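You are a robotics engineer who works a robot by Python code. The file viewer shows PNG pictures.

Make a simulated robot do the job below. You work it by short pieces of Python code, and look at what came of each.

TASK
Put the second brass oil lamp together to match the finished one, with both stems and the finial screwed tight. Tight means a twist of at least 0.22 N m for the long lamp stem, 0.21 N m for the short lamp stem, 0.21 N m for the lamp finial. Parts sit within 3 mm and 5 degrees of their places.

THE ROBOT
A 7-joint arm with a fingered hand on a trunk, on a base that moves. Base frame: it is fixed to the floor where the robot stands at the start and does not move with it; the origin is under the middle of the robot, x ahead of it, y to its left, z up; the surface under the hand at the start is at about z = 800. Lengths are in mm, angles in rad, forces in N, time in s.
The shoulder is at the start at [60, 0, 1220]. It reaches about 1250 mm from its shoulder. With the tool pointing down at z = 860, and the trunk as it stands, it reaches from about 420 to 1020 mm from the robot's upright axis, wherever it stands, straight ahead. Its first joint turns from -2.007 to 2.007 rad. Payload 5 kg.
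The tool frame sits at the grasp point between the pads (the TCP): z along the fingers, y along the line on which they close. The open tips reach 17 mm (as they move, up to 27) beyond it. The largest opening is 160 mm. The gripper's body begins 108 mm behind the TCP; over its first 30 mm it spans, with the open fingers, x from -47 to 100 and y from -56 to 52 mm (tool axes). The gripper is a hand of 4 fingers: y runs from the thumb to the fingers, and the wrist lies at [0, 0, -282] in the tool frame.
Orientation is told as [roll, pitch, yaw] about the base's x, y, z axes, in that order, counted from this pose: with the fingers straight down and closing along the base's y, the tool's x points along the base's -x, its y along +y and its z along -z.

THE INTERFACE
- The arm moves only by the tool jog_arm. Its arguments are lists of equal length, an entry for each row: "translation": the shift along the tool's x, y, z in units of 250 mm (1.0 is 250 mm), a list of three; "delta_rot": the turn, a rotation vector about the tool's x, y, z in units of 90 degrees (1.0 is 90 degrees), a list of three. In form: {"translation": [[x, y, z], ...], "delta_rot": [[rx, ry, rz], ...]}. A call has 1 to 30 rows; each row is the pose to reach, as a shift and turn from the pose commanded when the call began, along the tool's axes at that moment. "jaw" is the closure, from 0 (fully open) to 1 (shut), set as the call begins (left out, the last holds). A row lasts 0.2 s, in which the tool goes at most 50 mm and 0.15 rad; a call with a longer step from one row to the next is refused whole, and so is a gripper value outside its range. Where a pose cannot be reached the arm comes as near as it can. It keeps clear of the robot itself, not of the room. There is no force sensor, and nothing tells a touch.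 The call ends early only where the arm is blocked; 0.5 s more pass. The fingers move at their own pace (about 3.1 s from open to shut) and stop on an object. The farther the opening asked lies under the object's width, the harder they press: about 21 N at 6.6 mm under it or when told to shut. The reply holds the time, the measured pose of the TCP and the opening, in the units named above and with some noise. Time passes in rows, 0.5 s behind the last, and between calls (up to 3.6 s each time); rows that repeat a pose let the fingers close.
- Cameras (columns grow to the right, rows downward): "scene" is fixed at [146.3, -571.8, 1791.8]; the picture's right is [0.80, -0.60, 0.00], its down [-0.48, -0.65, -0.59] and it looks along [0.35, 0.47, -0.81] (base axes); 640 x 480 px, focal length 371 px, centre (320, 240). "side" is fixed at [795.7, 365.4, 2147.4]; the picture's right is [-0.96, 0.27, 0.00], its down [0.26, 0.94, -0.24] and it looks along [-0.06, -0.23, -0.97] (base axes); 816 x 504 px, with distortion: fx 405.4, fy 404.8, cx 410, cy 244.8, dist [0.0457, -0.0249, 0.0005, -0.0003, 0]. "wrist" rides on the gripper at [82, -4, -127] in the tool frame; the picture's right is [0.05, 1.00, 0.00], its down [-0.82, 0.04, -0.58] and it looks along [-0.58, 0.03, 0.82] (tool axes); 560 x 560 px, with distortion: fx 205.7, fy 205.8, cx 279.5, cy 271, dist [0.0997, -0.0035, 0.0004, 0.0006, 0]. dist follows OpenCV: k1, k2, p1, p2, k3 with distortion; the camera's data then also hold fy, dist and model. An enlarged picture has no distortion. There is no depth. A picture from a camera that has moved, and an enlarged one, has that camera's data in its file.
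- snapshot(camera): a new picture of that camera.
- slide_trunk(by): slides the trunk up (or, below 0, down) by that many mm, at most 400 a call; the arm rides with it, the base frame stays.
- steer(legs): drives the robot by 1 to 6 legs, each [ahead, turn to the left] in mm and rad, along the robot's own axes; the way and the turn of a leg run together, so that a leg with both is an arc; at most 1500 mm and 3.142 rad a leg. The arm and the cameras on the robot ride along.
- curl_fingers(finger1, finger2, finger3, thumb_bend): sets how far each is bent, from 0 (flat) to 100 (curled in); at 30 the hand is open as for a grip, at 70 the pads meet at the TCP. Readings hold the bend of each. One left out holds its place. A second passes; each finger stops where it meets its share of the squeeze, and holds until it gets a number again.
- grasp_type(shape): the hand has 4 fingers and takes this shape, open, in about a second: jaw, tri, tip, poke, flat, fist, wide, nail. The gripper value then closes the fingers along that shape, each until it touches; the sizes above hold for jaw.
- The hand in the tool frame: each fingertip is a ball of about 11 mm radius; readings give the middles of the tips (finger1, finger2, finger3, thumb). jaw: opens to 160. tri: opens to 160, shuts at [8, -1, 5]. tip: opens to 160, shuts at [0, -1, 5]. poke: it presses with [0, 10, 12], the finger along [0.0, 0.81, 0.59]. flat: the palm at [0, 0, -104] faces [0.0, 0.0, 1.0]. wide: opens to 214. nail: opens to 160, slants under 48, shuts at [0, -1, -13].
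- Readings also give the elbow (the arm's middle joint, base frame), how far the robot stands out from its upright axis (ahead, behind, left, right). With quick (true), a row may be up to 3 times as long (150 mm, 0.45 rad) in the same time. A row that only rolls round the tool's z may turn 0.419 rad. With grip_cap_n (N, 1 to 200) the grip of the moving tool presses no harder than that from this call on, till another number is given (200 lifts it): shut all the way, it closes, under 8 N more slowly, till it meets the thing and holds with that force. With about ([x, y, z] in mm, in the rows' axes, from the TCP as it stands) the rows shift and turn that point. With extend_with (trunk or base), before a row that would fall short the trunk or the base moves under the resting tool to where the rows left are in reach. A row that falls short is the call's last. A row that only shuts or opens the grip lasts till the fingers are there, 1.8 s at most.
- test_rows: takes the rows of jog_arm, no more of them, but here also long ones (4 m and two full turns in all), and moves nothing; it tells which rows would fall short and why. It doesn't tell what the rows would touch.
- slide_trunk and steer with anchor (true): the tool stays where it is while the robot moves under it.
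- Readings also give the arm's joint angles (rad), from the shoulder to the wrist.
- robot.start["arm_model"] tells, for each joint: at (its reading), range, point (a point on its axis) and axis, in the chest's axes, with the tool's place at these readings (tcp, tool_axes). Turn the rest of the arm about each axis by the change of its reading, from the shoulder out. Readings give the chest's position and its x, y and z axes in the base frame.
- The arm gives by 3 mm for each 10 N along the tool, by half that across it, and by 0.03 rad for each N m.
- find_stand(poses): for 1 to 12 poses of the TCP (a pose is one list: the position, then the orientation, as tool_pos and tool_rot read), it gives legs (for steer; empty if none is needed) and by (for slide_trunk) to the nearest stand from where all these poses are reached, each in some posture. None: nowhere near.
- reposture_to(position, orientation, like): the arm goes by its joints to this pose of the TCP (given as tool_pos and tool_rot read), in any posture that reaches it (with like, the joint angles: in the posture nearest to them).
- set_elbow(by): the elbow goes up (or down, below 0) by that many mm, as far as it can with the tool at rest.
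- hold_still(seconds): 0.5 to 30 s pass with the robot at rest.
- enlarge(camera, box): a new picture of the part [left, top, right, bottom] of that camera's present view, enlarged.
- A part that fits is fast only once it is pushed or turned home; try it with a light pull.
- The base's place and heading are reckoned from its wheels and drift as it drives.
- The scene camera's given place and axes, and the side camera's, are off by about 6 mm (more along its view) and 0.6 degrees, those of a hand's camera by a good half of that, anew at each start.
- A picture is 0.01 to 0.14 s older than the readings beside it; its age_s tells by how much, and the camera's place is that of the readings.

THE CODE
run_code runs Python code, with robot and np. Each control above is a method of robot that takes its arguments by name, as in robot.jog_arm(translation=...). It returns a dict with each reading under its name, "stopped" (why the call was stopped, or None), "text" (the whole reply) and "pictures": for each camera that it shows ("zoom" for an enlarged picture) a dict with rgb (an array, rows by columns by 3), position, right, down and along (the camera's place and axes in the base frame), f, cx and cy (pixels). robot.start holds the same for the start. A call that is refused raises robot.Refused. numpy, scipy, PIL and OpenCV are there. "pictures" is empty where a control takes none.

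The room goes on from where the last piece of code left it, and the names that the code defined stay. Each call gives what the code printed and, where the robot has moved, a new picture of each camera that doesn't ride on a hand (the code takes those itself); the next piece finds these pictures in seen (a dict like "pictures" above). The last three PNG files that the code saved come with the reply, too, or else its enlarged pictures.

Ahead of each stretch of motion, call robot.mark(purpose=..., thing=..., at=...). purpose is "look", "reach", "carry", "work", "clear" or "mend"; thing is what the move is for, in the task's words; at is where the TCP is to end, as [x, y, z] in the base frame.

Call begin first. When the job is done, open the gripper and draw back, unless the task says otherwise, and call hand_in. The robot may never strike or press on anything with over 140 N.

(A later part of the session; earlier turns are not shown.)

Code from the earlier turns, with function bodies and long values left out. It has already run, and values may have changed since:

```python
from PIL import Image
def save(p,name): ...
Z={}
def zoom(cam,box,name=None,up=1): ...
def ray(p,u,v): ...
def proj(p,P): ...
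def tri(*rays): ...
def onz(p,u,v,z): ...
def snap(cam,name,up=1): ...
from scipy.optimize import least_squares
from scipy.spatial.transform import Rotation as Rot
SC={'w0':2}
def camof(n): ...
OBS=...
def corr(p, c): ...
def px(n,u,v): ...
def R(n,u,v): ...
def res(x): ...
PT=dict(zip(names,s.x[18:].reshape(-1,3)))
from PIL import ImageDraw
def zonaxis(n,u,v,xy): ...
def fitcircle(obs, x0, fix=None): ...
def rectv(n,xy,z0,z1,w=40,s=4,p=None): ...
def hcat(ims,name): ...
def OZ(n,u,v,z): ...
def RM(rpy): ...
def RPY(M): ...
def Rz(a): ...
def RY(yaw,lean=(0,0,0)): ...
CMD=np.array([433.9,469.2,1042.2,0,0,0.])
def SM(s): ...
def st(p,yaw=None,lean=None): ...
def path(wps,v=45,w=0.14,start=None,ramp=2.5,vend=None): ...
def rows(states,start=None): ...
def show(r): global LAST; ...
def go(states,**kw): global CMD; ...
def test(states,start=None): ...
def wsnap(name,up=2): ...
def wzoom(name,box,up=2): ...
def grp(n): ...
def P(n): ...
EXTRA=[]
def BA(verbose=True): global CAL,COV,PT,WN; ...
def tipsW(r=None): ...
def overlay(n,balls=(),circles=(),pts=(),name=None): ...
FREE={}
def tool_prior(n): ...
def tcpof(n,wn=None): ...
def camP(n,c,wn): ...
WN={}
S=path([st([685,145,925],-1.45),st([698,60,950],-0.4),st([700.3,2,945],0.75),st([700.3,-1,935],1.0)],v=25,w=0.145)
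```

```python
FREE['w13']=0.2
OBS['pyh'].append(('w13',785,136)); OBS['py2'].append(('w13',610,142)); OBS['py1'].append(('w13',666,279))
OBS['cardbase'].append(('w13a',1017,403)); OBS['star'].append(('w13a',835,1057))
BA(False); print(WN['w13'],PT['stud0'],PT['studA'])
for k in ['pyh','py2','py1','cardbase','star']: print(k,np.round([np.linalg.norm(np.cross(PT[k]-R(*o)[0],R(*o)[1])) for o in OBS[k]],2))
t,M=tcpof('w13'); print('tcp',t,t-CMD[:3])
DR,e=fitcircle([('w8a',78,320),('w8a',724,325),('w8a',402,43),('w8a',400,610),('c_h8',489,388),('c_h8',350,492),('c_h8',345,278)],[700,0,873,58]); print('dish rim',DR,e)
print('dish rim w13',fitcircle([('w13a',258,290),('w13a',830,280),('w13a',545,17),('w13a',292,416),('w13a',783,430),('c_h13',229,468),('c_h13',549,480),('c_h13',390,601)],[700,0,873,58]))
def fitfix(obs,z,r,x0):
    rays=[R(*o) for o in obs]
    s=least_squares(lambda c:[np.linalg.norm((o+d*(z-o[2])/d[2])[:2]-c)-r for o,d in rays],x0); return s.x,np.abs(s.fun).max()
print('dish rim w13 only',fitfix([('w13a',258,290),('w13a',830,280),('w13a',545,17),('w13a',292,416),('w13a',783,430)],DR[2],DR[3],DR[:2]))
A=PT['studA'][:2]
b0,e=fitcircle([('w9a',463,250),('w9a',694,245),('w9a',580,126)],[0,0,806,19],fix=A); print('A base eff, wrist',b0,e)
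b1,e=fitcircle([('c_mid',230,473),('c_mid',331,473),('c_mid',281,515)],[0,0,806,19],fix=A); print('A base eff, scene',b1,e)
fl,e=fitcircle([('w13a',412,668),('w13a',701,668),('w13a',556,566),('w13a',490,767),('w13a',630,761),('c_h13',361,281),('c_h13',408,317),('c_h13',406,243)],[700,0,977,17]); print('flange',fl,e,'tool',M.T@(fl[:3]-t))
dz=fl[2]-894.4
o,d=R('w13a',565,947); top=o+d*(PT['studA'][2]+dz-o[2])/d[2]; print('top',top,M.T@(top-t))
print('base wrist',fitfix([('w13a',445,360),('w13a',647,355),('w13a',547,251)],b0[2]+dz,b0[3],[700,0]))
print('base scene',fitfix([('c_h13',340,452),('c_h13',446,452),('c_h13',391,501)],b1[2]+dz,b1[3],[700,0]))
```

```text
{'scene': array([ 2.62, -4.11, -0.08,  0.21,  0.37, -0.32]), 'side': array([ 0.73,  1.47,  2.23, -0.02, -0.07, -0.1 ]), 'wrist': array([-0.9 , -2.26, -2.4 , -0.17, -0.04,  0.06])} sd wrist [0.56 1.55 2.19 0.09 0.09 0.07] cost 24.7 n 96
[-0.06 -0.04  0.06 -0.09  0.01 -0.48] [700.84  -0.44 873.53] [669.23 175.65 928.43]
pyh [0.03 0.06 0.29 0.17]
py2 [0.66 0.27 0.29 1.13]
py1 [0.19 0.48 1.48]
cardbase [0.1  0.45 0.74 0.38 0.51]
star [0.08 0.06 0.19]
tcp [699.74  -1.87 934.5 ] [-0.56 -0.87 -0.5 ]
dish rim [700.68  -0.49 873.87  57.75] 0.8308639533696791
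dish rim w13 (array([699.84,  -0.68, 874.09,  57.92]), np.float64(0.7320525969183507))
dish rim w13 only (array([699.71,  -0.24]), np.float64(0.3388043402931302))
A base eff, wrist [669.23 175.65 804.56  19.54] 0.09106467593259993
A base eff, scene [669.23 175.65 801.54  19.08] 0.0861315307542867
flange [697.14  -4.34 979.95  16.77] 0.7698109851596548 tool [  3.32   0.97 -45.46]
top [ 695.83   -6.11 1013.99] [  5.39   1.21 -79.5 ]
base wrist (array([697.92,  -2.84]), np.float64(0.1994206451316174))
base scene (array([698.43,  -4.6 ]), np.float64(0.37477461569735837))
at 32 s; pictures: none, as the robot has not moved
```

```python
from scipy.ndimage import map_coordinates, gaussian_filter
_G={}
def gimg(n):
    k=(n,id(Z[n]))
    if k not in _G:
        im=np.asarray(Z[n]['rgb']).astype(float); _G[k]=gaussian_filter(im,(0.6,0.6,0))
    return _G[k]
def cpts(c,a,axis=None):
    e1=np.array([1.,0,0]);e2=np.array([0,1.,0])
    if axis is not None:
        ax=np.array(axis)/np.linalg.norm(axis); e1=e1-ax*(e1@ax); e1/=np.linalg.norm(e1); e2=np.cross(ax,e1)
    return np.array(c[:3])+c[3]*(np.outer(np.cos(a),e1)+np.outer(np.sin(a),e2))
def edges(n,c,arc=(-180,180),k=3,N=90,thr=4,axis=None,mode='max'):
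    # arc in degrees, 0 = the side facing the camera
    p=P(n); im=gimg(n); d=p['position'][:2]-np.array(c[:2]); a0=np.arctan2(d[1],d[0])
    arcs=arc if isinstance(arc,list) else [arc]
    a=a0+np.radians(np.concatenate([np.arange(x,y,360/N) for x,y in arcs]))
    uv=proj(p,cpts(c,a,axis)); uv2=proj(p,cpts(c,a+0.01,axis)); tg=uv2-uv; tg/=np.linalg.norm(tg,axis=1)[:,None]; nr=np.stack([tg[:,1],-tg[:,0]],1)
    cc=proj(p,np.array(c[:3]))[0]; nr*=np.sign(((uv-cc)*nr).sum(1))[:,None]
    s=np.arange(-k-1,k+1.01,0.25); out=[]
    H,W=im.shape[:2]
    for q,nn,tt in zip(uv,nr,tg):
        if not(k+2<q[0]<W-k-2 and k+2<q[1]<H-k-2): continue
        prof=0
        for o in (-1,0,1):
            pts=q[None]+s[:,None]*nn+o*tt-0.5
            prof=prof+np.stack([map_coordinates(im[...,ch],[pts[:,1],pts[:,0]],order=1) for ch in range(3)],1)/3
        g=np.linalg.norm(prof[4:]-prof[:-4],axis=1); ss=s[2:-2]
        pk=[i for i in range(1,len(g)-1) if g[i]>=g[i-1] and g[i]>g[i+1] and g[i]>thr]
        if not pk: continue
        i=max(pk,key=lambda i:g[i]*np.exp(-0.5*(ss[i]/(k*0.9))**2))
        den=g[i-1]-2*g[i]+g[i+1]; off=0.5*(g[i-1]-g[i+1])/den if den!=0 else 0
        out.append(q+(ss[i]+0.25*off)*nn)
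    return np.array(out)
def rays_of(n,uv):
    p=P(n); assert p.get('dist') is None
    x=(uv[:,0]-p['cx'])/p['f']; y=(uv[:,1]-p['cy'])/p['f']
    D=np.outer(x,p['right'])+np.outer(y,p['down'])+p['along']; return p['position'],D
ED={}
def cfit(views,c0,free='xyzr',ks=(4,2,1.5),thr=4,quiet=False):
    c=np.array(c0,float); idx=['xyzr'.index(f) for f in free]
    for k in ks:
        data=[]
        for n,arc in views.items():
            kk=k*(2.0 if camof(n)=='wrist' and Z[n]['f']>700 else (1.5 if camof(n)=='wrist' else 1))
            uv=edges(n,c,arc,k=kk,thr=thr); ED[n]=uv
            if len(uv): 
                o,D=rays_of(n,uv); data.append((o,D,np.linalg.norm(o-c[:3])/Z[n]['f']))
        def f(x):
            q=c.copy(); q[idx]=x
            return np.concatenate([(np.linalg.norm((o+D*((q[2]-o[2])/D[:,2])[:,None])[:,:2]-q[:2],axis=1)-q[3])/max(sc,0.3) for o,D,sc in data])
        s=least_squares(f,c[idx],loss='cauchy',f_scale=0.4); c[idx]=s.x
    if not quiet: print('  circle',c,'n',len(s.fun),'med',round(float(np.median(np.abs(s.fun))),2))
    return c
def showedges(n,name=None,circles=()):
    s=SC.get(n,1.5); im=Image.fromarray(np.asarray(Z[n]['rgb']).astype(np.uint8)); im=im.resize((int(im.width*s),int(im.height*s)),Image.LANCZOS); dr=ImageDraw.Draw(im)
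    for u,v in ED[n]*s-0.5: dr.ellipse([u-1,v-1,u+1,v+1],fill=(0,255,0))
    im.save((name or n)+'.png')
ALL=(-180,180)
print('dish rim after release'); DR=cfit({'w8a':ALL,'c_h8':[(-20,200)],'c_h9':ALL},DR)
print('w13 only'); cfit({'w13a':(-115,115)},DR,'xyz'); cfit({'w13a':(-115,115)},DR,'xy'); showedges('w13a','e1')
print('c13 only'); cfit({'c_h13':(-120,120)},DR,'xy')
print('A flange on table'); FA=cfit({'w9a':ALL,'s_a':ALL,'c_mid':ALL},[A[0],A[1],894.4,16.9])
cfit({'w9a':ALL},FA,'xyz')
for n in ['w9a','w10a','w11a','w12a','w13a']:
    t,M=tcpof(n); c0=t+M@np.array([1.5,0.8,-44]); c=cfit({n:ALL},np.r_[c0,FA[3]],'xyz',ks=(8,4,2,1.5),thr=2); print(n,M.T@(c[:3]-t))
showedges('w13a','e2')
wzoom('w13b',[380,20,560,200],2)
```

```text
dish rim after release
  circle [700.6   -0.27 873.76  57.97] n 203 med 0.16
w13 only
  circle [699.87  -0.07 873.41  57.97] n 55 med 0.07
  circle [699.85  -0.1  873.76  57.97] n 55 med 0.11
c13 only
  circle [700.6   -0.21 873.76  57.97] n 55 med 0.14
A flange on table
  circle [669.19 175.68 894.56  16.94] n 265 med 0.16
  circle [669.18 175.65 894.51  16.94] n 86 med 0.09
  circle [669.18 175.65 894.51  16.94] n 88 med 0.09
w9a [  2.27   2.32 -44.14]
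  circle [668.89 175.78 894.78  16.94] n 90 med 0.09
w10a [  1.56   0.76 -43.36]
  circle [669.7  176.54 895.21  16.94] n 89 med 0.13
w11a [  2.05   1.06 -44.25]
  circle [670.46 174.67 915.62  16.94] n 87 med 0.16
w12a [  2.11   1.09 -44.26]
  circle [697.39  -3.57 978.88  16.94] n 88 med 0.28
w13a [  2.54   1.17 -44.38]
w13b 3.49 times; it has an f, cx and cy of its own (560, 560, 3) 718.9 -303.6 777.1
at 32 s; pictures: e1.png, e2.png, w13b.png
```

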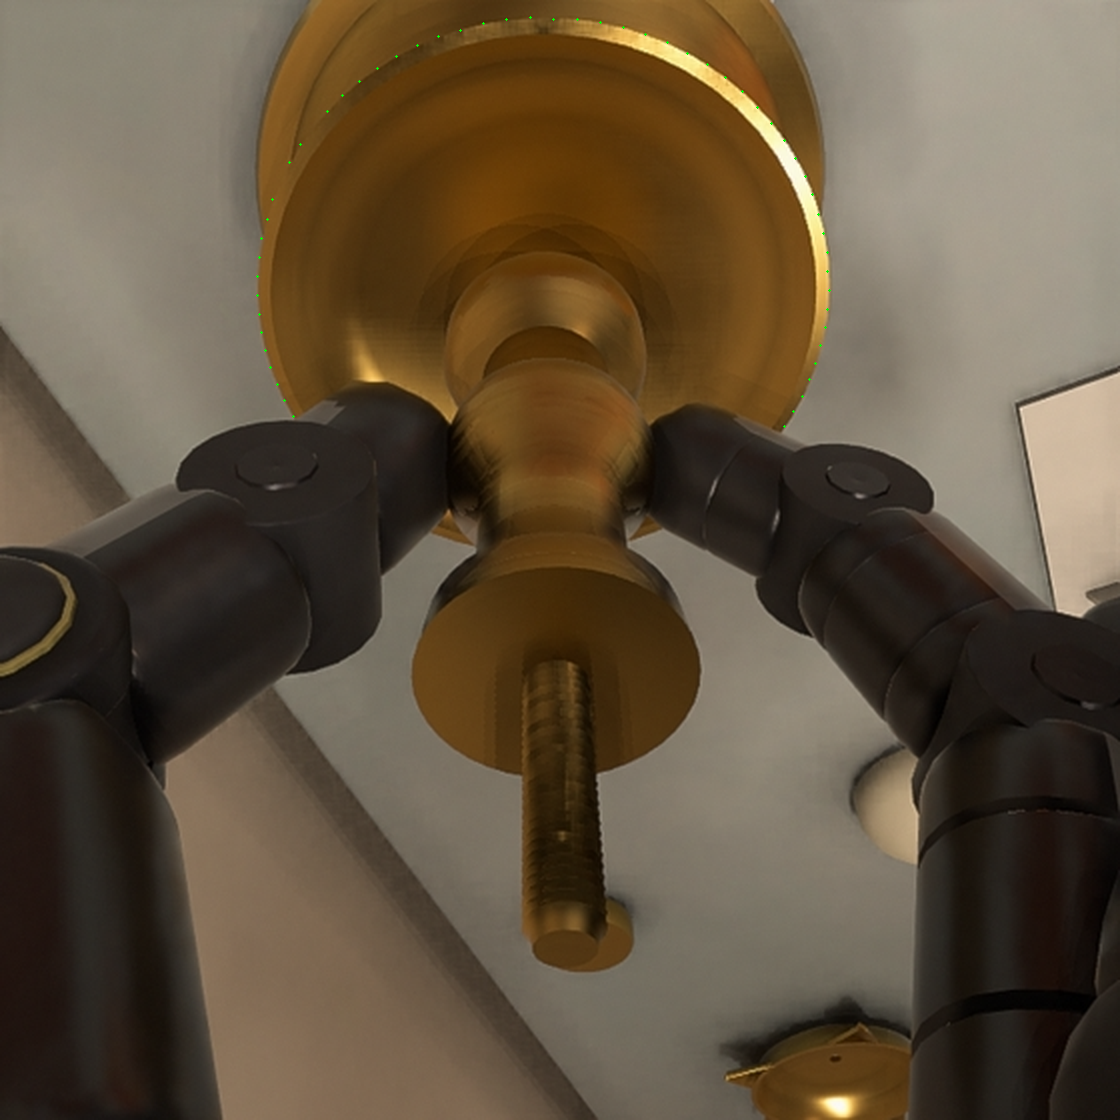

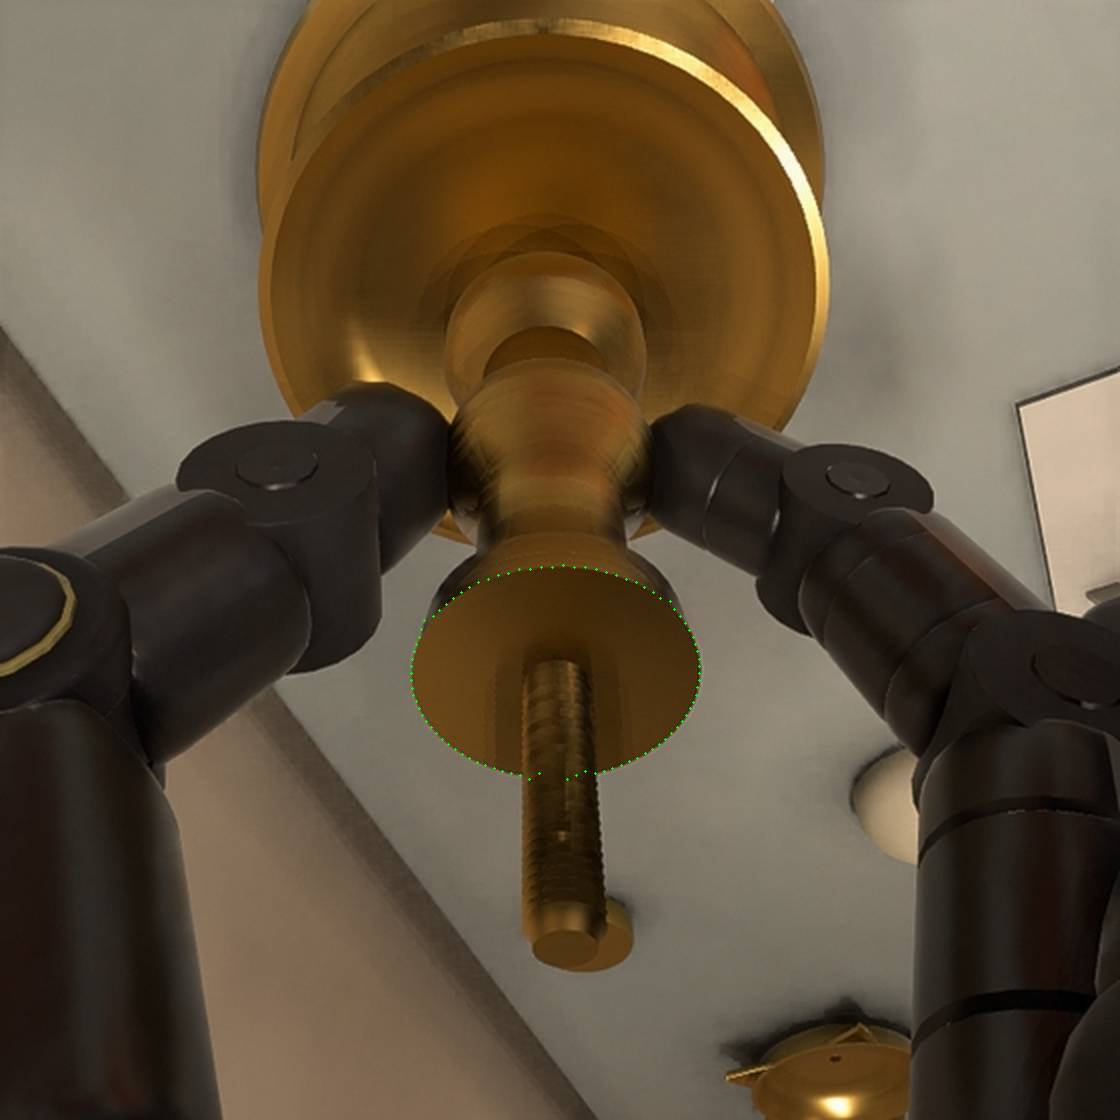

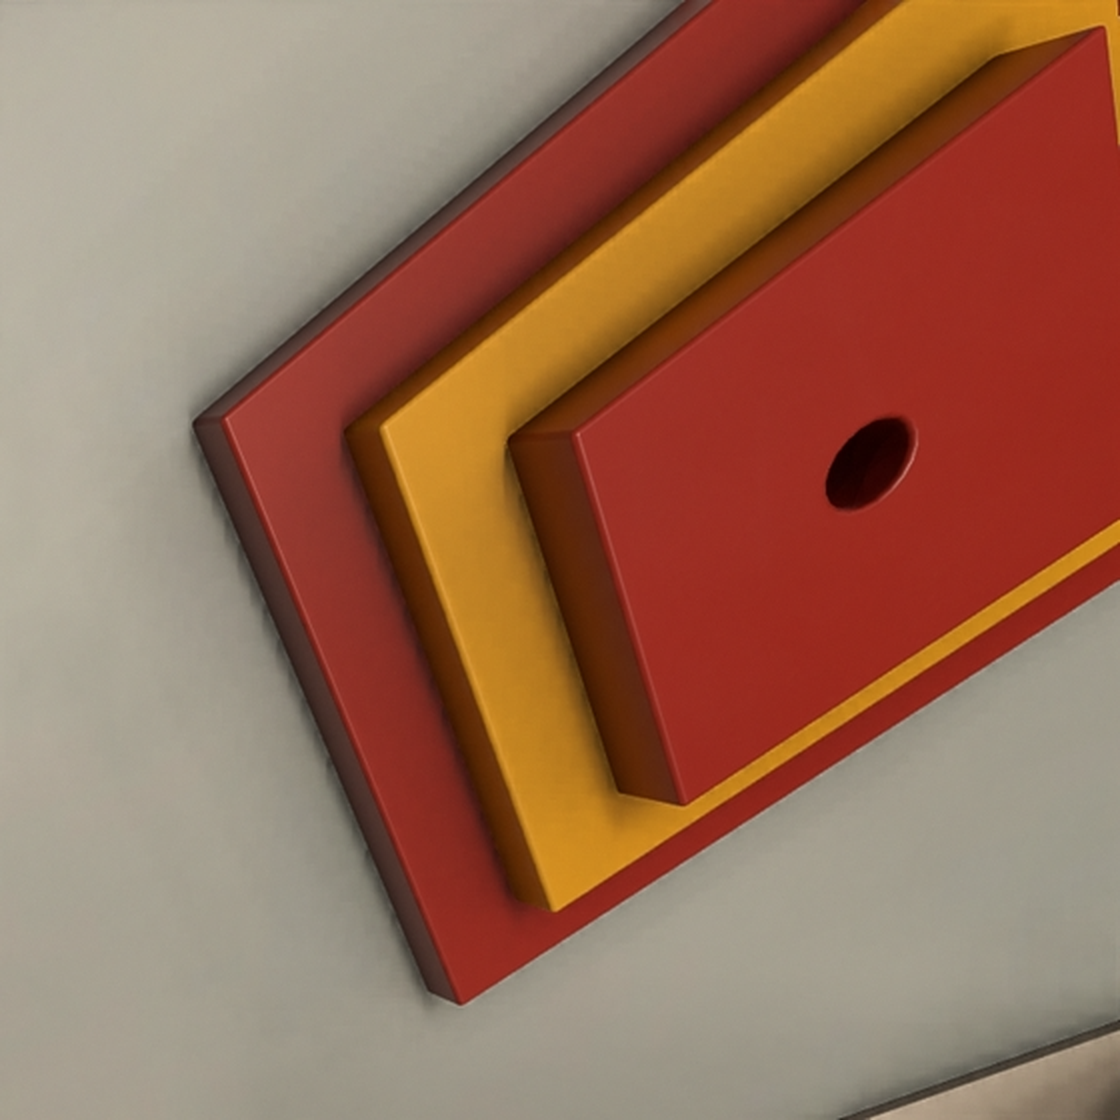

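```python
for k in ['pyh','py2','py1']: OBS[k].pop()
OBS['py2'].append(('w13b',226,419)); OBS['py1'].append(('w13b',462,1003)); OBS['pyh'].append(('w13b',871,464))
def addc(key,n,arc,c0,free=None,**kw):
    c=cfit({n:arc},c0,free or ('xyz' if camof(n)=='wrist' else 'xy'),quiet=True,**kw)
    s=SC.get(n,1.5); u,v=proj(P(n),c[:3])[0]*s-0.5
    OBS[key]=[o for o in OBS.get(key,[]) if o[0]!=n]+[(n,u,v)]
    if key not in PT: PT[key]=np.array(c0[:3])
    return c
for n,arc in [('w8a',ALL),('c_h8',(-20,200)),('c_h9',ALL),('w13a',(-115,115)),('c_h13',(-120,120))]: addc('drim',n,arc,DR)
for n in ['w9a','s_a','c_mid']: addc('flA',n,ALL,FA)
EXTRA.append(lambda D,c,wn:(D['flA'][:2]-D['studA'][:2])/0.2)
BA(False); print(WN['w13'],PT['stud0'],PT['drim'],PT['studA'],PT['flA'])
DR[:3]=PT['drim']; FA[:3]=PT['flA']; A=FA[:2]
print('check rim w13'); cw=cfit({'w13a':(-115,115)},DR,'xyz')
t,M=tcpof('w13'); print('tcp',t,t-CMD[:3])
bw=cfit({'w9a':(-100,100)},[A[0],A[1],804.5,19.5],'zr'); bs=cfit({'c_mid':(-90,90)},[A[0],A[1],801.5,19.1],'zr')
fl=cfit({'w13a':ALL,'c_h13':(-90,180)},[697.4,-3.6,978.9,FA[3]],'xyz'); dz=fl[2]-FA[2]
b_w=cfit({'w13a':(-100,100)},[698,-2.8,bw[2]+dz,bw[3]],'xy',thr=2); b_s=cfit({'c_h13':(-90,90)},[698,-3.5,bs[2]+dz,bs[3]],'xy',thr=2)
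o,d=R('w13a',565,947); top=o+d*(PT['studA'][2]+dz-o[2])/d[2]
print('dz',dz,'top',top,'tool: top',M.T@(top-t),'fl',M.T@(fl[:3]-t),'base',M.T@(b_w[:3]-t))
showedges('c_h13','e1')
```

```text
{'scene': array([ 2.07, -3.77, -0.19,  0.22,  0.38, -0.32]), 'side': array([ 1.37,  1.9 ,  2.32,  0.01, -0.08, -0.09]), 'wrist': array([-1.44, -2.13, -2.53, -0.17, -0.  ,  0.08])} sd wrist [0.39 1.54 2.18 0.08 0.07 0.07] cost 19.5 n 108
[-0.02 -0.05  0.13 -0.    0.29  0.51] [700.41  -0.45 873.67] [700.19  -0.28 873.87] [668.78 175.57 928.64] [668.76 175.55 894.72]
check rim w13
  circle [700.25  -0.22 873.64  57.97] n 55 med 0.07
tcp [699.78  -1.87 934.57] [-0.52 -0.87 -0.43]
  circle [668.76 175.55 803.15  19.  ] n 48 med 0.23
  circle [668.76 175.55 799.98  18.25] n 45 med 0.19
  circle [697.9   -3.76 979.16  16.94] n 142 med 0.34
  circle [698.86  -2.59 887.59  19.  ] n 50 med 0.12
  circle [698.95  -2.42 884.43  18.25] n 44 med 0.31
dz 84.4424897548181 top [ 697.24   -4.63 1013.08] tool: top [  3.42   0.88 -78.52] fl [  2.45   0.69 -44.6 ] base [ 1.27  0.25 46.98]
at 32 s; pictures: e1.png
```

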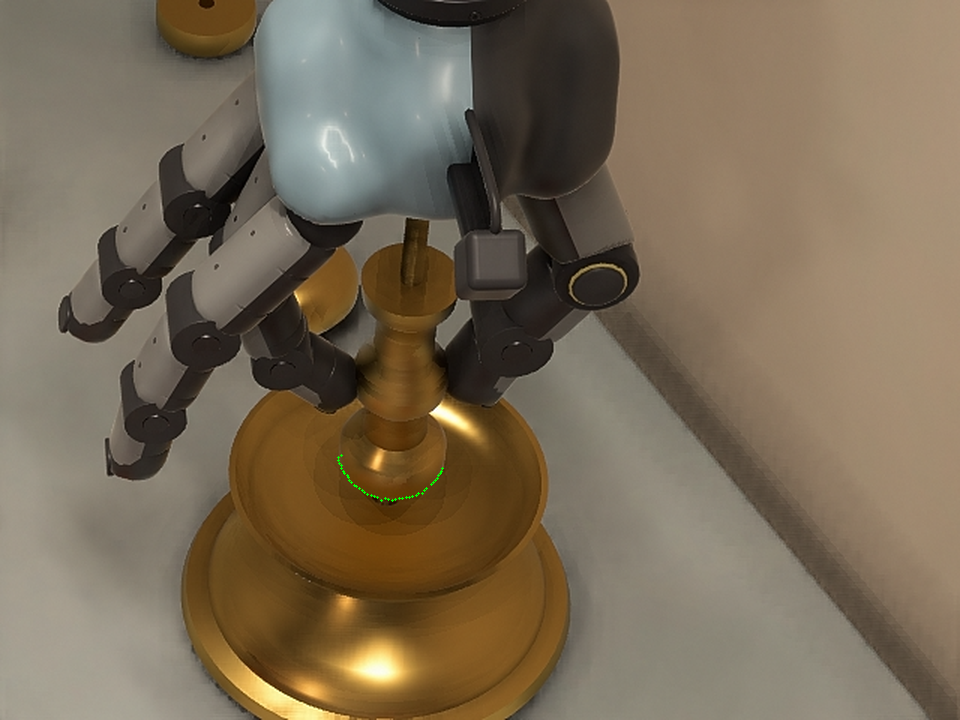

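```python
NW=[14]
def lookA(show_img=False):
    n='w%da'%NW[0]; NW[0]+=1; FREE[grp(n)]=0.05
    wzoom(n,[180,150,390,400],2)
    t,M=tcpof(n)
    rim=cfit({n:(-110,110)},DR,'xyz',ks=(8,4,2,1.5),quiet=True)
    fl=cfit({n:ALL},np.r_[t+M@LOOKFL[0],FA[3]],'xyz',ks=(8,4,2,1.5),thr=2,quiet=True); LOOKFL[0]=M.T@(fl[:3]-t)
    b=cfit({n:(-100,100)},np.r_[fl[:2],bw[2]+fl[2]-FA[2],bw[3]],'xy',ks=(6,3,2),thr=2,quiet=True)
    print(n,'flange-rim',fl[:3]-rim[:3],'base-rim',(b[:2]-rim[:2]),'fl in tool',M.T@(fl[:3]-t),'rim',rim[:3],'tcp-rim',t-rim[:3])
    return n
LOOKFL=[np.array([2.45,0.69,-44.6])]
robot.mark(purpose='carry',thing='long lamp stem',at=[701.8,1.0,921])
x,y=701.8,1.05
r=go([st([x,y,z]) for z in [933,930,927.5,925.5,924,922.5,921]])
lookA(); zoom('scene',[305,160,412,240],'c_h14',1.5)
```

```text
t 33.6 pos [701.3, 1.2, 919.6] rot [0.004, -0.004, 1.0] err [-0.5   0.15 -1.4 ] [5.5 1.2 0. ] w 27.3 stop None
  tips [[29.5, 95.1, 4.1], [0.2, 23.7, 5.4], [-30.1, 105.9, -0.6], [-0.2, -25.3, 4.1]] bend [27.0, 63.0, 17.0, 63.0]
  q [0.248, 0.74, 0.321, 1.868, -0.382, 0.595, -2.255] elbow [419.3, -79.2, 1560.4] chest [0.5, -0.8, 1219.9]
w14a 2.32 times; it has an f, cx and cy of its own (560, 560, 3) 476.8 268.3 271.7
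w14a flange-rim [ 0.09 -0.27 90.12] base-rim [ 0.07 -0.2 ] fl in tool [  1.24   0.67 -43.84] rim [699.24  -0.43 873.59] tcp-rim [ 1.29  0.63 46.28]
c_h14 5.98 times; it has an f, cx and cy of its own (480, 640, 3) 2219.1 89.7 479.3
at 34 s; pictures: scene, side, w14a.png, c_h14.png
```

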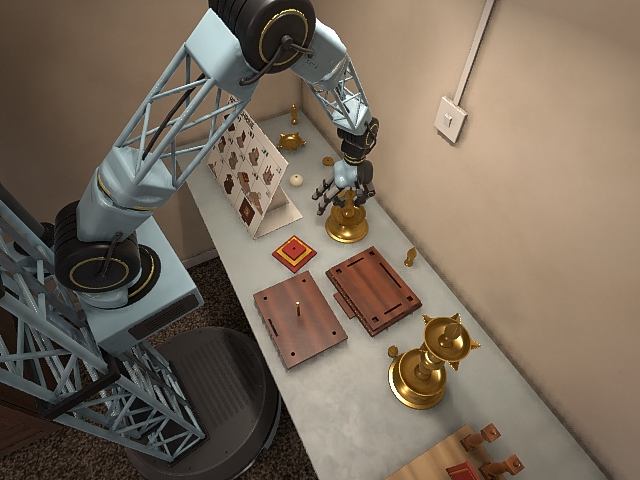

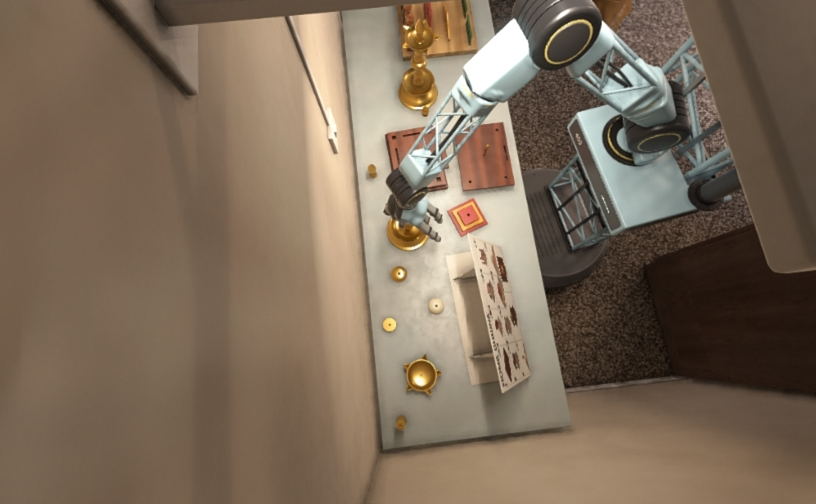

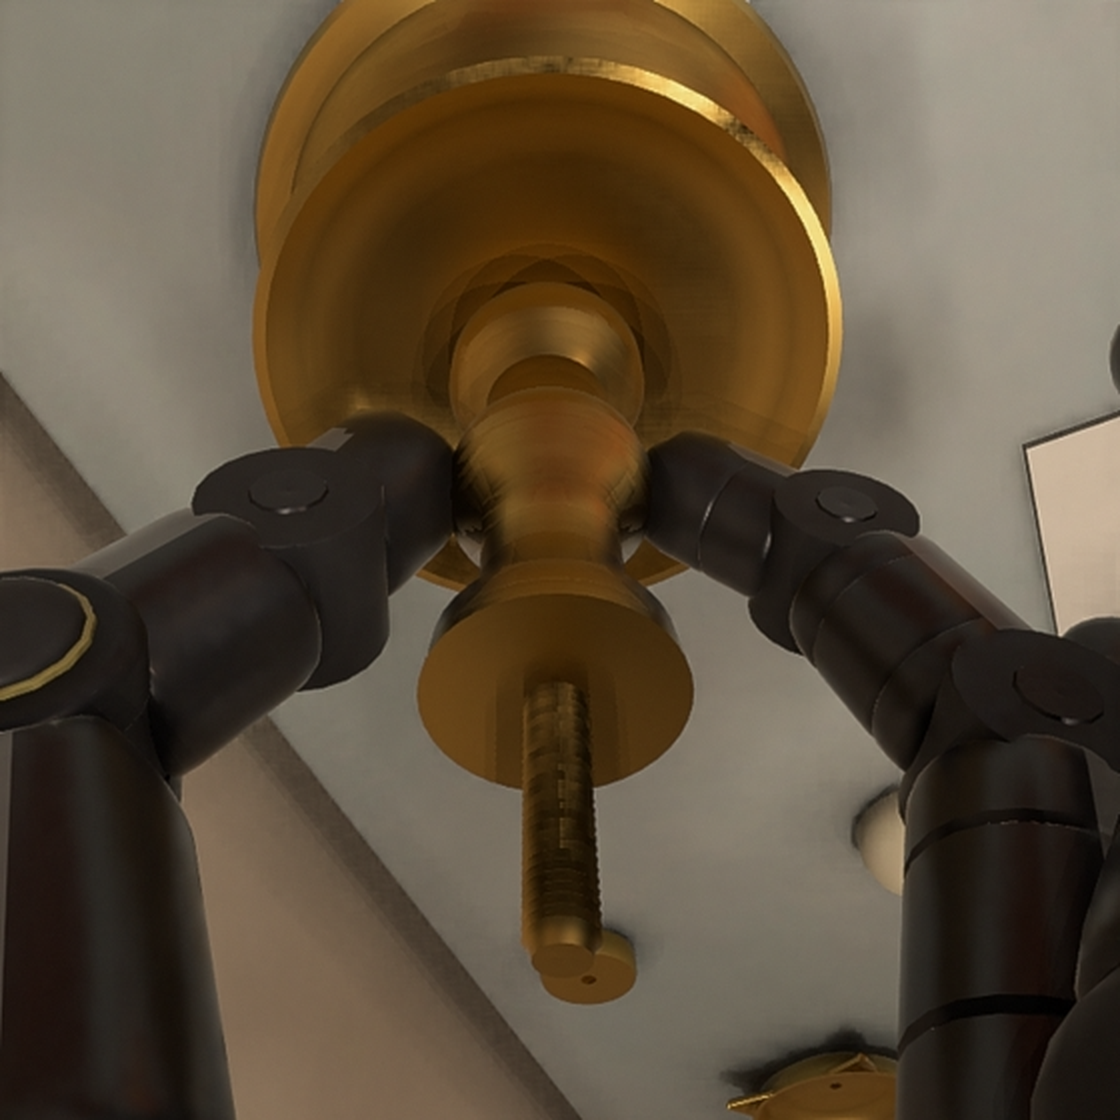

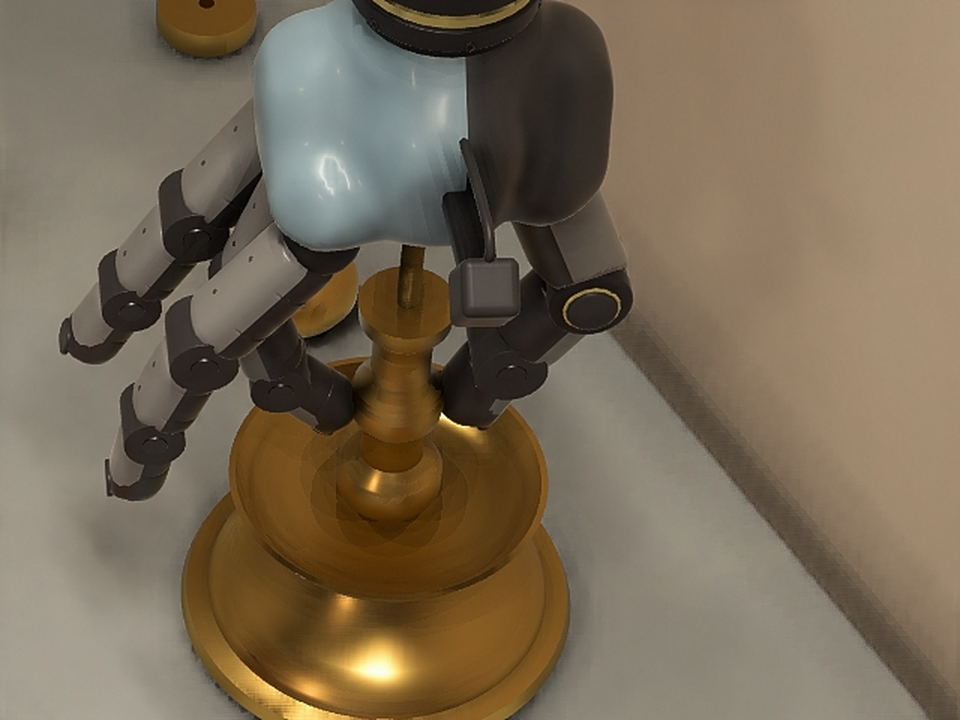

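```python
AX=np.array([700.4,-0.1])
def turn(y1,z1,off,w=0.38,ramp=2.0,ax=None,z0=None):
    ax=AX if ax is None else ax
    y0=CMD[3]; z0=CMD[2] if z0 is None else z0; L=abs(y1-y0)/w; n=max(1,int(np.ceil(L)))
    while True:
        k=np.arange(n)+0.5; sp=np.minimum(1,np.minimum(k/ramp,(n-k)/ramp)+0.1)
        if sp.sum()>=L: break
        n+=1
    out=[]
    for f in np.cumsum(sp)/sp.sum():
        yw=y0+f*(y1-y0); o=RY(yw)@np.r_[off,0]
        out.append(np.array([ax[0]-o[0],ax[1]-o[1],z0+f*(z1-z0),yw,0,0]))
    return out
S=turn(-4.7,918.5,[1.24,0.67],z0=920.5); test(S)
robot.mark(purpose='work',thing='long lamp stem',at=S[-1][:3].tolist())
try:
    r=go(S); lookA(); zoom('scene',[305,160,412,240],'c_h15',1.5)
except robot.Refused as e: print('refused',e)
```

```text
17 would fall short: row 10, 11, 12, 13, 14 (row 10: joint 7 at its end (1 is at the shoulder); short by 1.0 mm and 1.449 rad; another posture of the arm reaches the last pose; with extend_with the robot looks for a place from which the rows are in reach)
fingertips at the last pose, as now bent (base frame): [[606.0, -30.0, 914.0], [676.0, 1.0, 912.0], [594.0, 30.0, 918.0], [726.0, 2.0, 914.0]]
t 37.4 pos [700.1, 0.7, 917.9] rot [-0.002, -0.004, 1.58] err [-0.95 -0.45 -0.6 ] [ 4.  -2.  -3.2] w 26.8 stop None
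  tips [[29.5, 95.1, 4.1], [0.2, 23.7, 5.4], [-30.1, 105.9, -0.6], [-0.2, -25.3, 4.1]] bend [27.0, 63.0, 17.0, 63.0]
  q [-0.693, 1.004, -0.967, 1.871, 1.082, 0.908, 2.307] elbow [416.4, 249.7, 1467.7] chest [0.4, -0.1, 1220.6]
w15a 2.32 times; it has an f, cx and cy of its own (560, 560, 3) 476.8 268.3 271.7
w15a flange-rim [ 0.17 -0.11 88.75] base-rim [ 0.15 -0.14] fl in tool [  1.24   0.65 -43.5 ] rim [698.94  -0.9  872.75] tcp-rim [ 0.88  1.27 45.26]
c_h15 5.98 times; it has an f, cx and cy of its own (480, 640, 3) 2219.1 89.7 479.3
at 37 s; pictures: scene, side, w15a.png, c_h15.png
```

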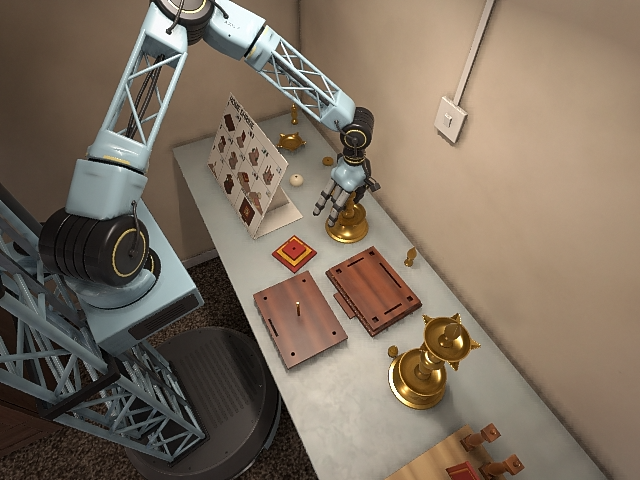

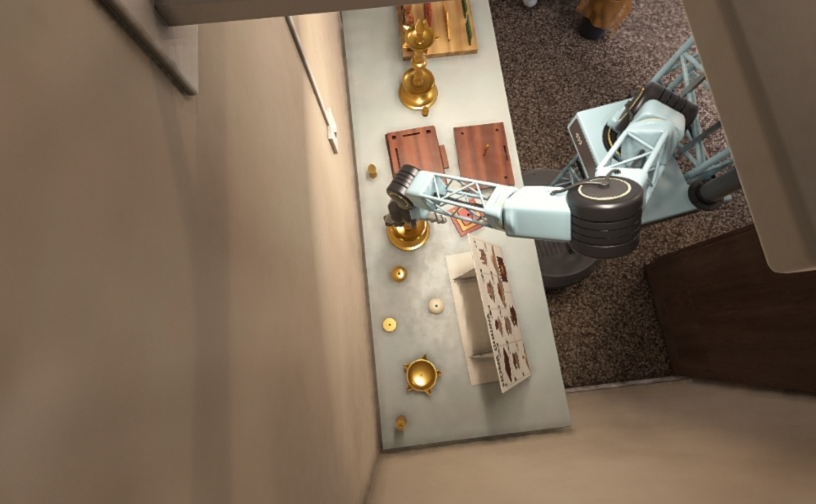

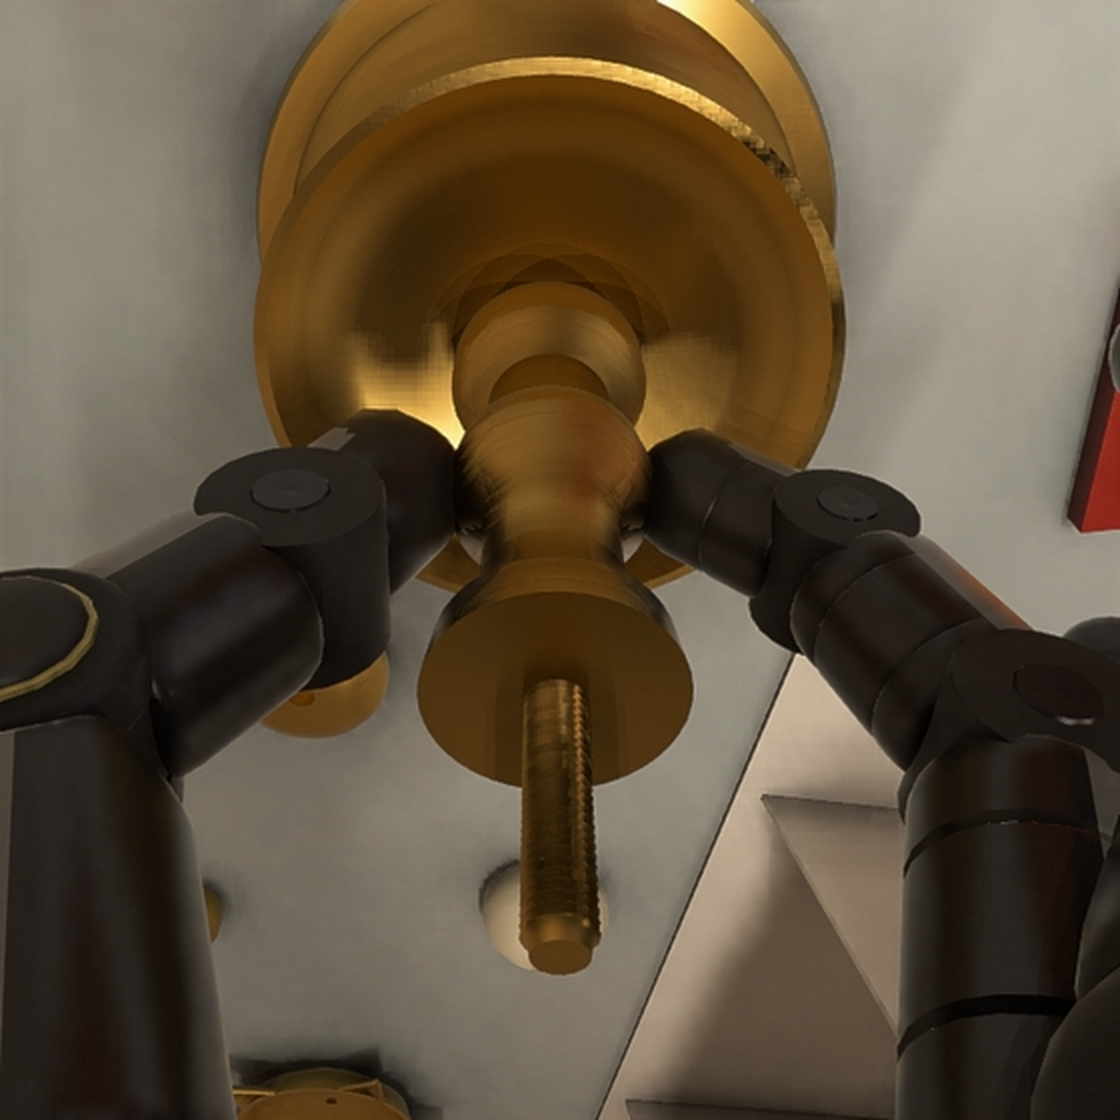

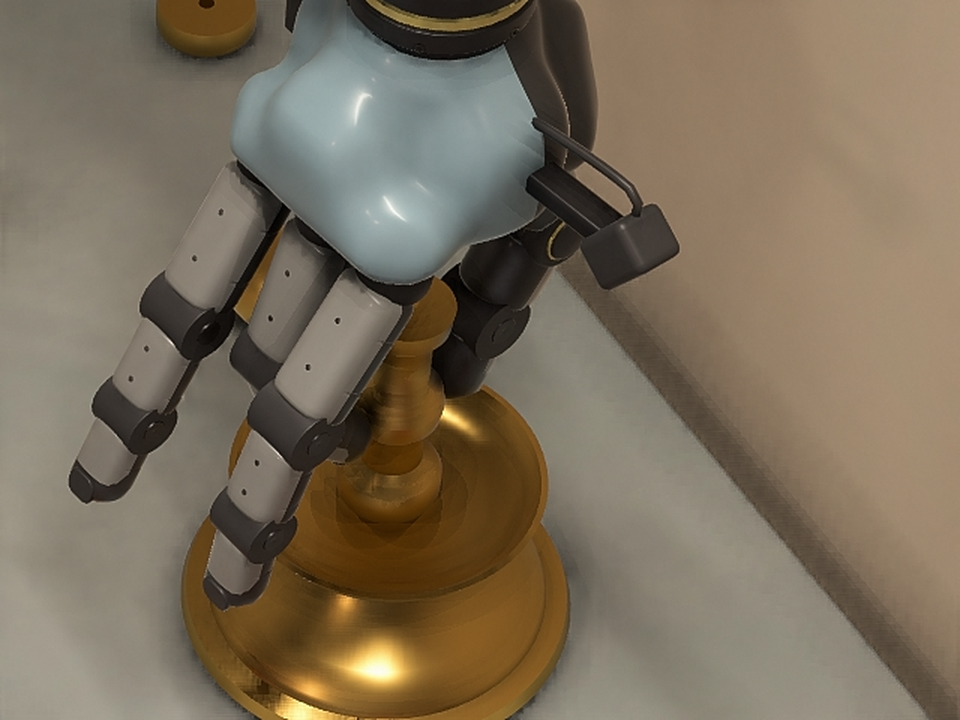

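```python
def rows(states,start=None):
    c=CMD if start is None else start; M=SM(c)
    T=[(M.T@(s[:3]-c[:3])/250).tolist() for s in states]; Rv=[]; prev=np.zeros(3)
    for s in states:
        v=Rot.from_matrix(M.T@SM(s)).as_rotvec(); a=np.linalg.norm(v)
        if a>1e-9:
            u=v/a; v=min([u*(a+2*np.pi*k) for k in (-2,-1,0,1)],key=lambda q:np.linalg.norm(q-prev))
        prev=v; Rv.append((v/(np.pi/2)).tolist())
    return dict(translation=T,delta_rot=Rv)
print('foot still:'); cfit({'c_h15':(-60,120)},DR,'xy')
OFF=[0.8,0.2]
S=[CMD.copy()]+turn(1.45,918.5,OFF,w=0.41,ramp=1.5); test(S)
```

```text
foot still:
  circle [700.27  -0.17 873.87  57.97] n 40 med 0.13
18 every row is in reach
fingertips at the last pose, as now bent (base frame): [[602.0, -18.0, 914.0], [676.0, 4.0, 912.0], [598.0, 43.0, 918.0], [726.0, -2.0, 914.0]]
at 37 s; pictures: scene, side
```

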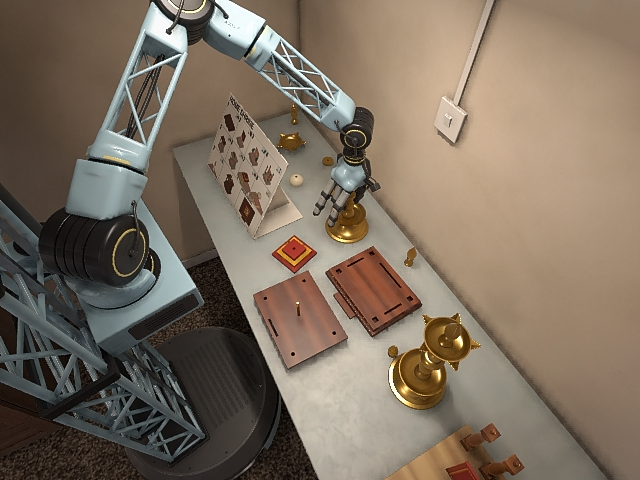

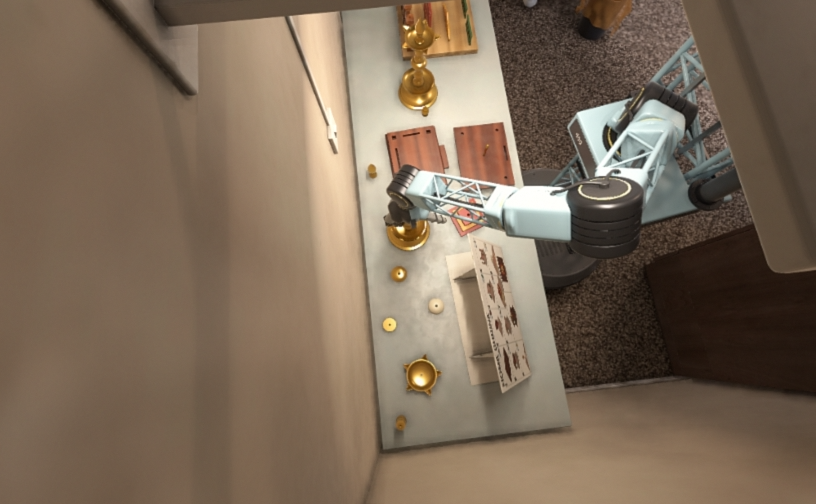

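```python
robot.mark(purpose='work',thing='long lamp stem',at=S[-1][:3].tolist())
r=go(S,jaw=0.70); lookA()
```

```text
t 42.7 pos [699.4, 1.3, 918.7] rot [0.0, 0.004, 1.45] err [-1.29  0.63  0.2 ] [-4.   0.5 -0. ] w 46.6 stop None
  tips [[29.8, 123.7, -14.1], [0.4, 35.0, 7.1], [-29.4, 125.0, -15.3], [-0.2, -37.3, 4.0]] bend [1.0, 58.0, 1.0, 58.0]
  q [0.314, 0.757, 0.414, 1.871, -0.504, 0.618, -2.604] elbow [416.7, -98.6, 1555.7] chest [0.4, 1.2, 1219.9]
w16a 2.32 times; it has an f, cx and cy of its own (560, 560, 3) 476.8 268.3 271.7
w16a flange-rim [ 0.04 -0.21 88.79] base-rim [ 0.11 -0.19] fl in tool [  1.04  -0.42 -43.57] rim [699.9   -0.06 872.91] tcp-rim [-0.24  0.69 45.21]
at 43 s; pictures: scene, side, w16a.png
```

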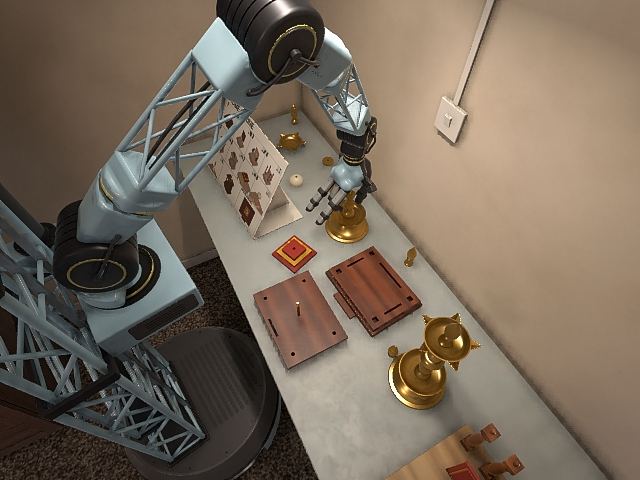

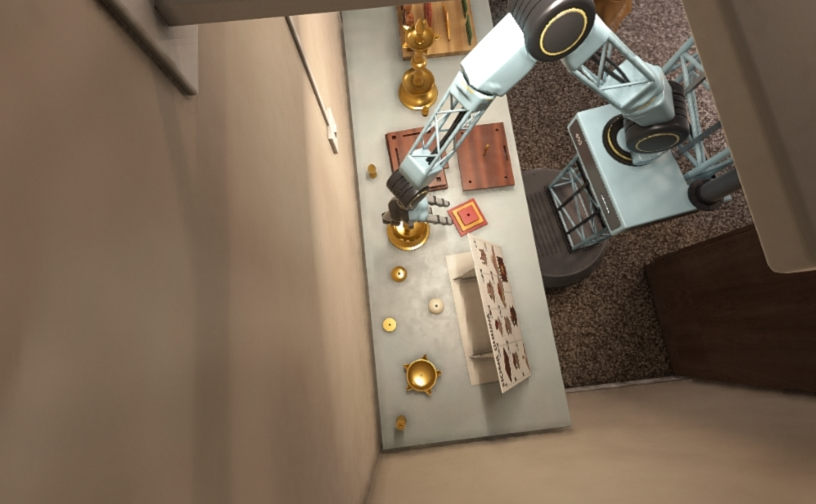

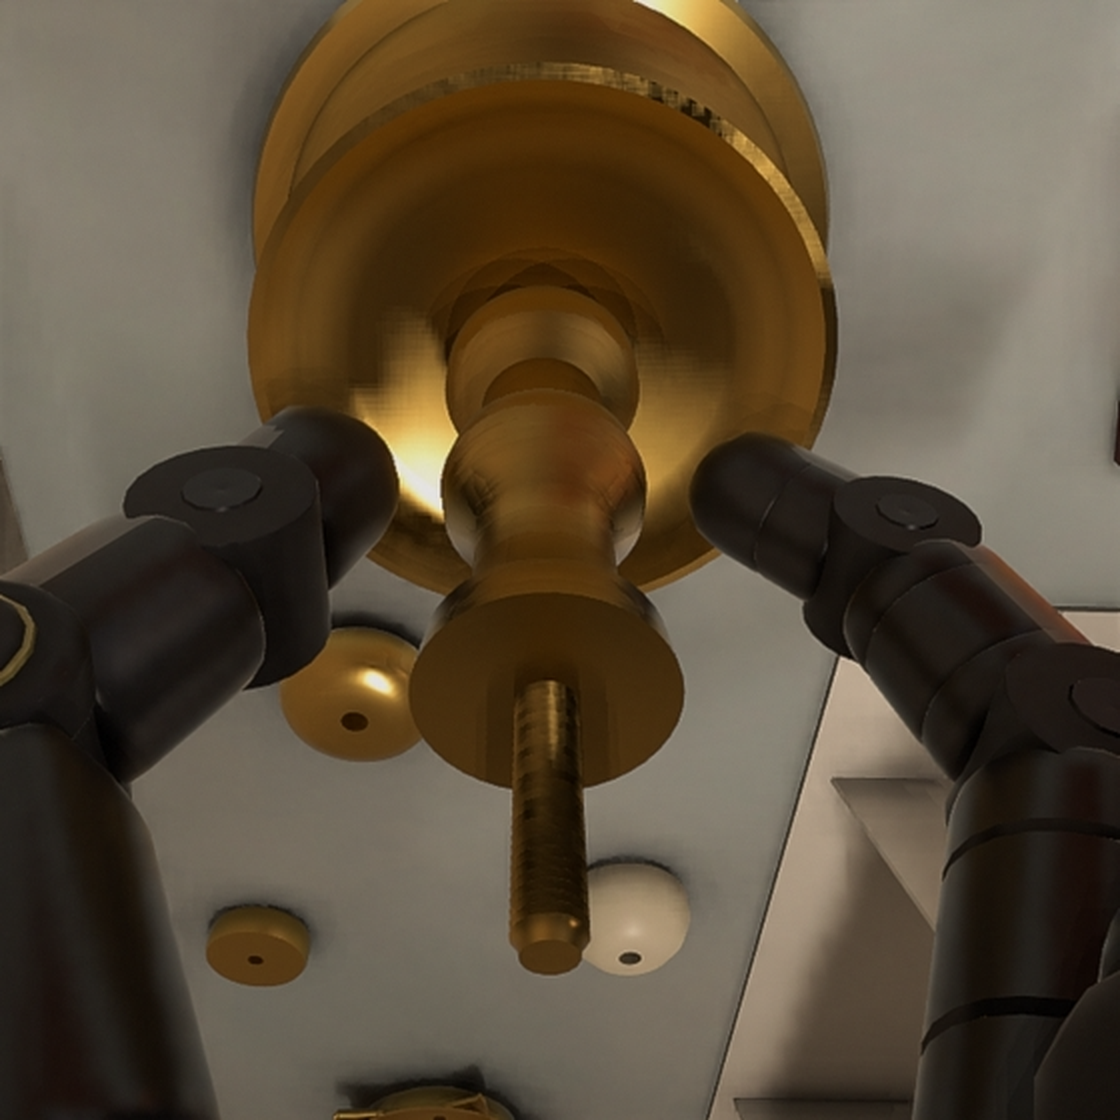

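```python
OFF=[0.8,0.0]; AX=np.array([700.8,-0.2])
def stroke(y1,pitch,jaw=0.9,w=0.38,hold=1,**kw):
    S=[CMD.copy()]*hold+turn(y1,CMD[2]-pitch*(CMD[3]-y1)/(2*np.pi),OFF,w=w)
    robot.mark(purpose='work',thing=THING,at=S[-1][:3].tolist())
    return go(S,jaw=jaw,**kw)
def back(y1,jaw=0.70,z=None):
    S=[CMD.copy()]+turn(y1,CMD[2] if z is None else z,OFF,w=0.41,ramp=1.5)
    robot.mark(purpose='work',thing=THING,at=S[-1][:3].tolist())
    return go(S,jaw=jaw)
THING='long lamp stem'
r=stroke(-4.85,1.5); lookA()
```

```text
t 47.8 pos [699.6, 1.4, 916.9] rot [-0.001, -0.004, 1.427] err [-1.31  0.81 -0.1 ] [ 3.8 -1.6 -6.2] w 26.2 stop None
  tips [[29.7, 95.4, 3.8], [0.6, 24.3, 6.3], [-29.5, 94.1, 3.5], [0.2, -26.1, 4.1]] bend [27.0, 64.0, 27.0, 63.0]
  q [-0.703, 1.021, -0.988, 1.871, 1.107, 0.927, 2.443] elbow [416.4, 256.5, 1463.6] chest [-0.4, 0.4, 1221.1]
w17a 2.32 times; it has an f, cx and cy of its own (560, 560, 3) 476.8 268.3 271.7
w17a flange-rim [ 0.11 -0.12 87.24] base-rim [ 0.12 -0.17] fl in tool [  0.69  -0.   -44.19] rim [699.2   -0.31 873.13] tcp-rim [ 0.21  0.74 43.06]
at 48 s; pictures: scene, side, w17a.png
```

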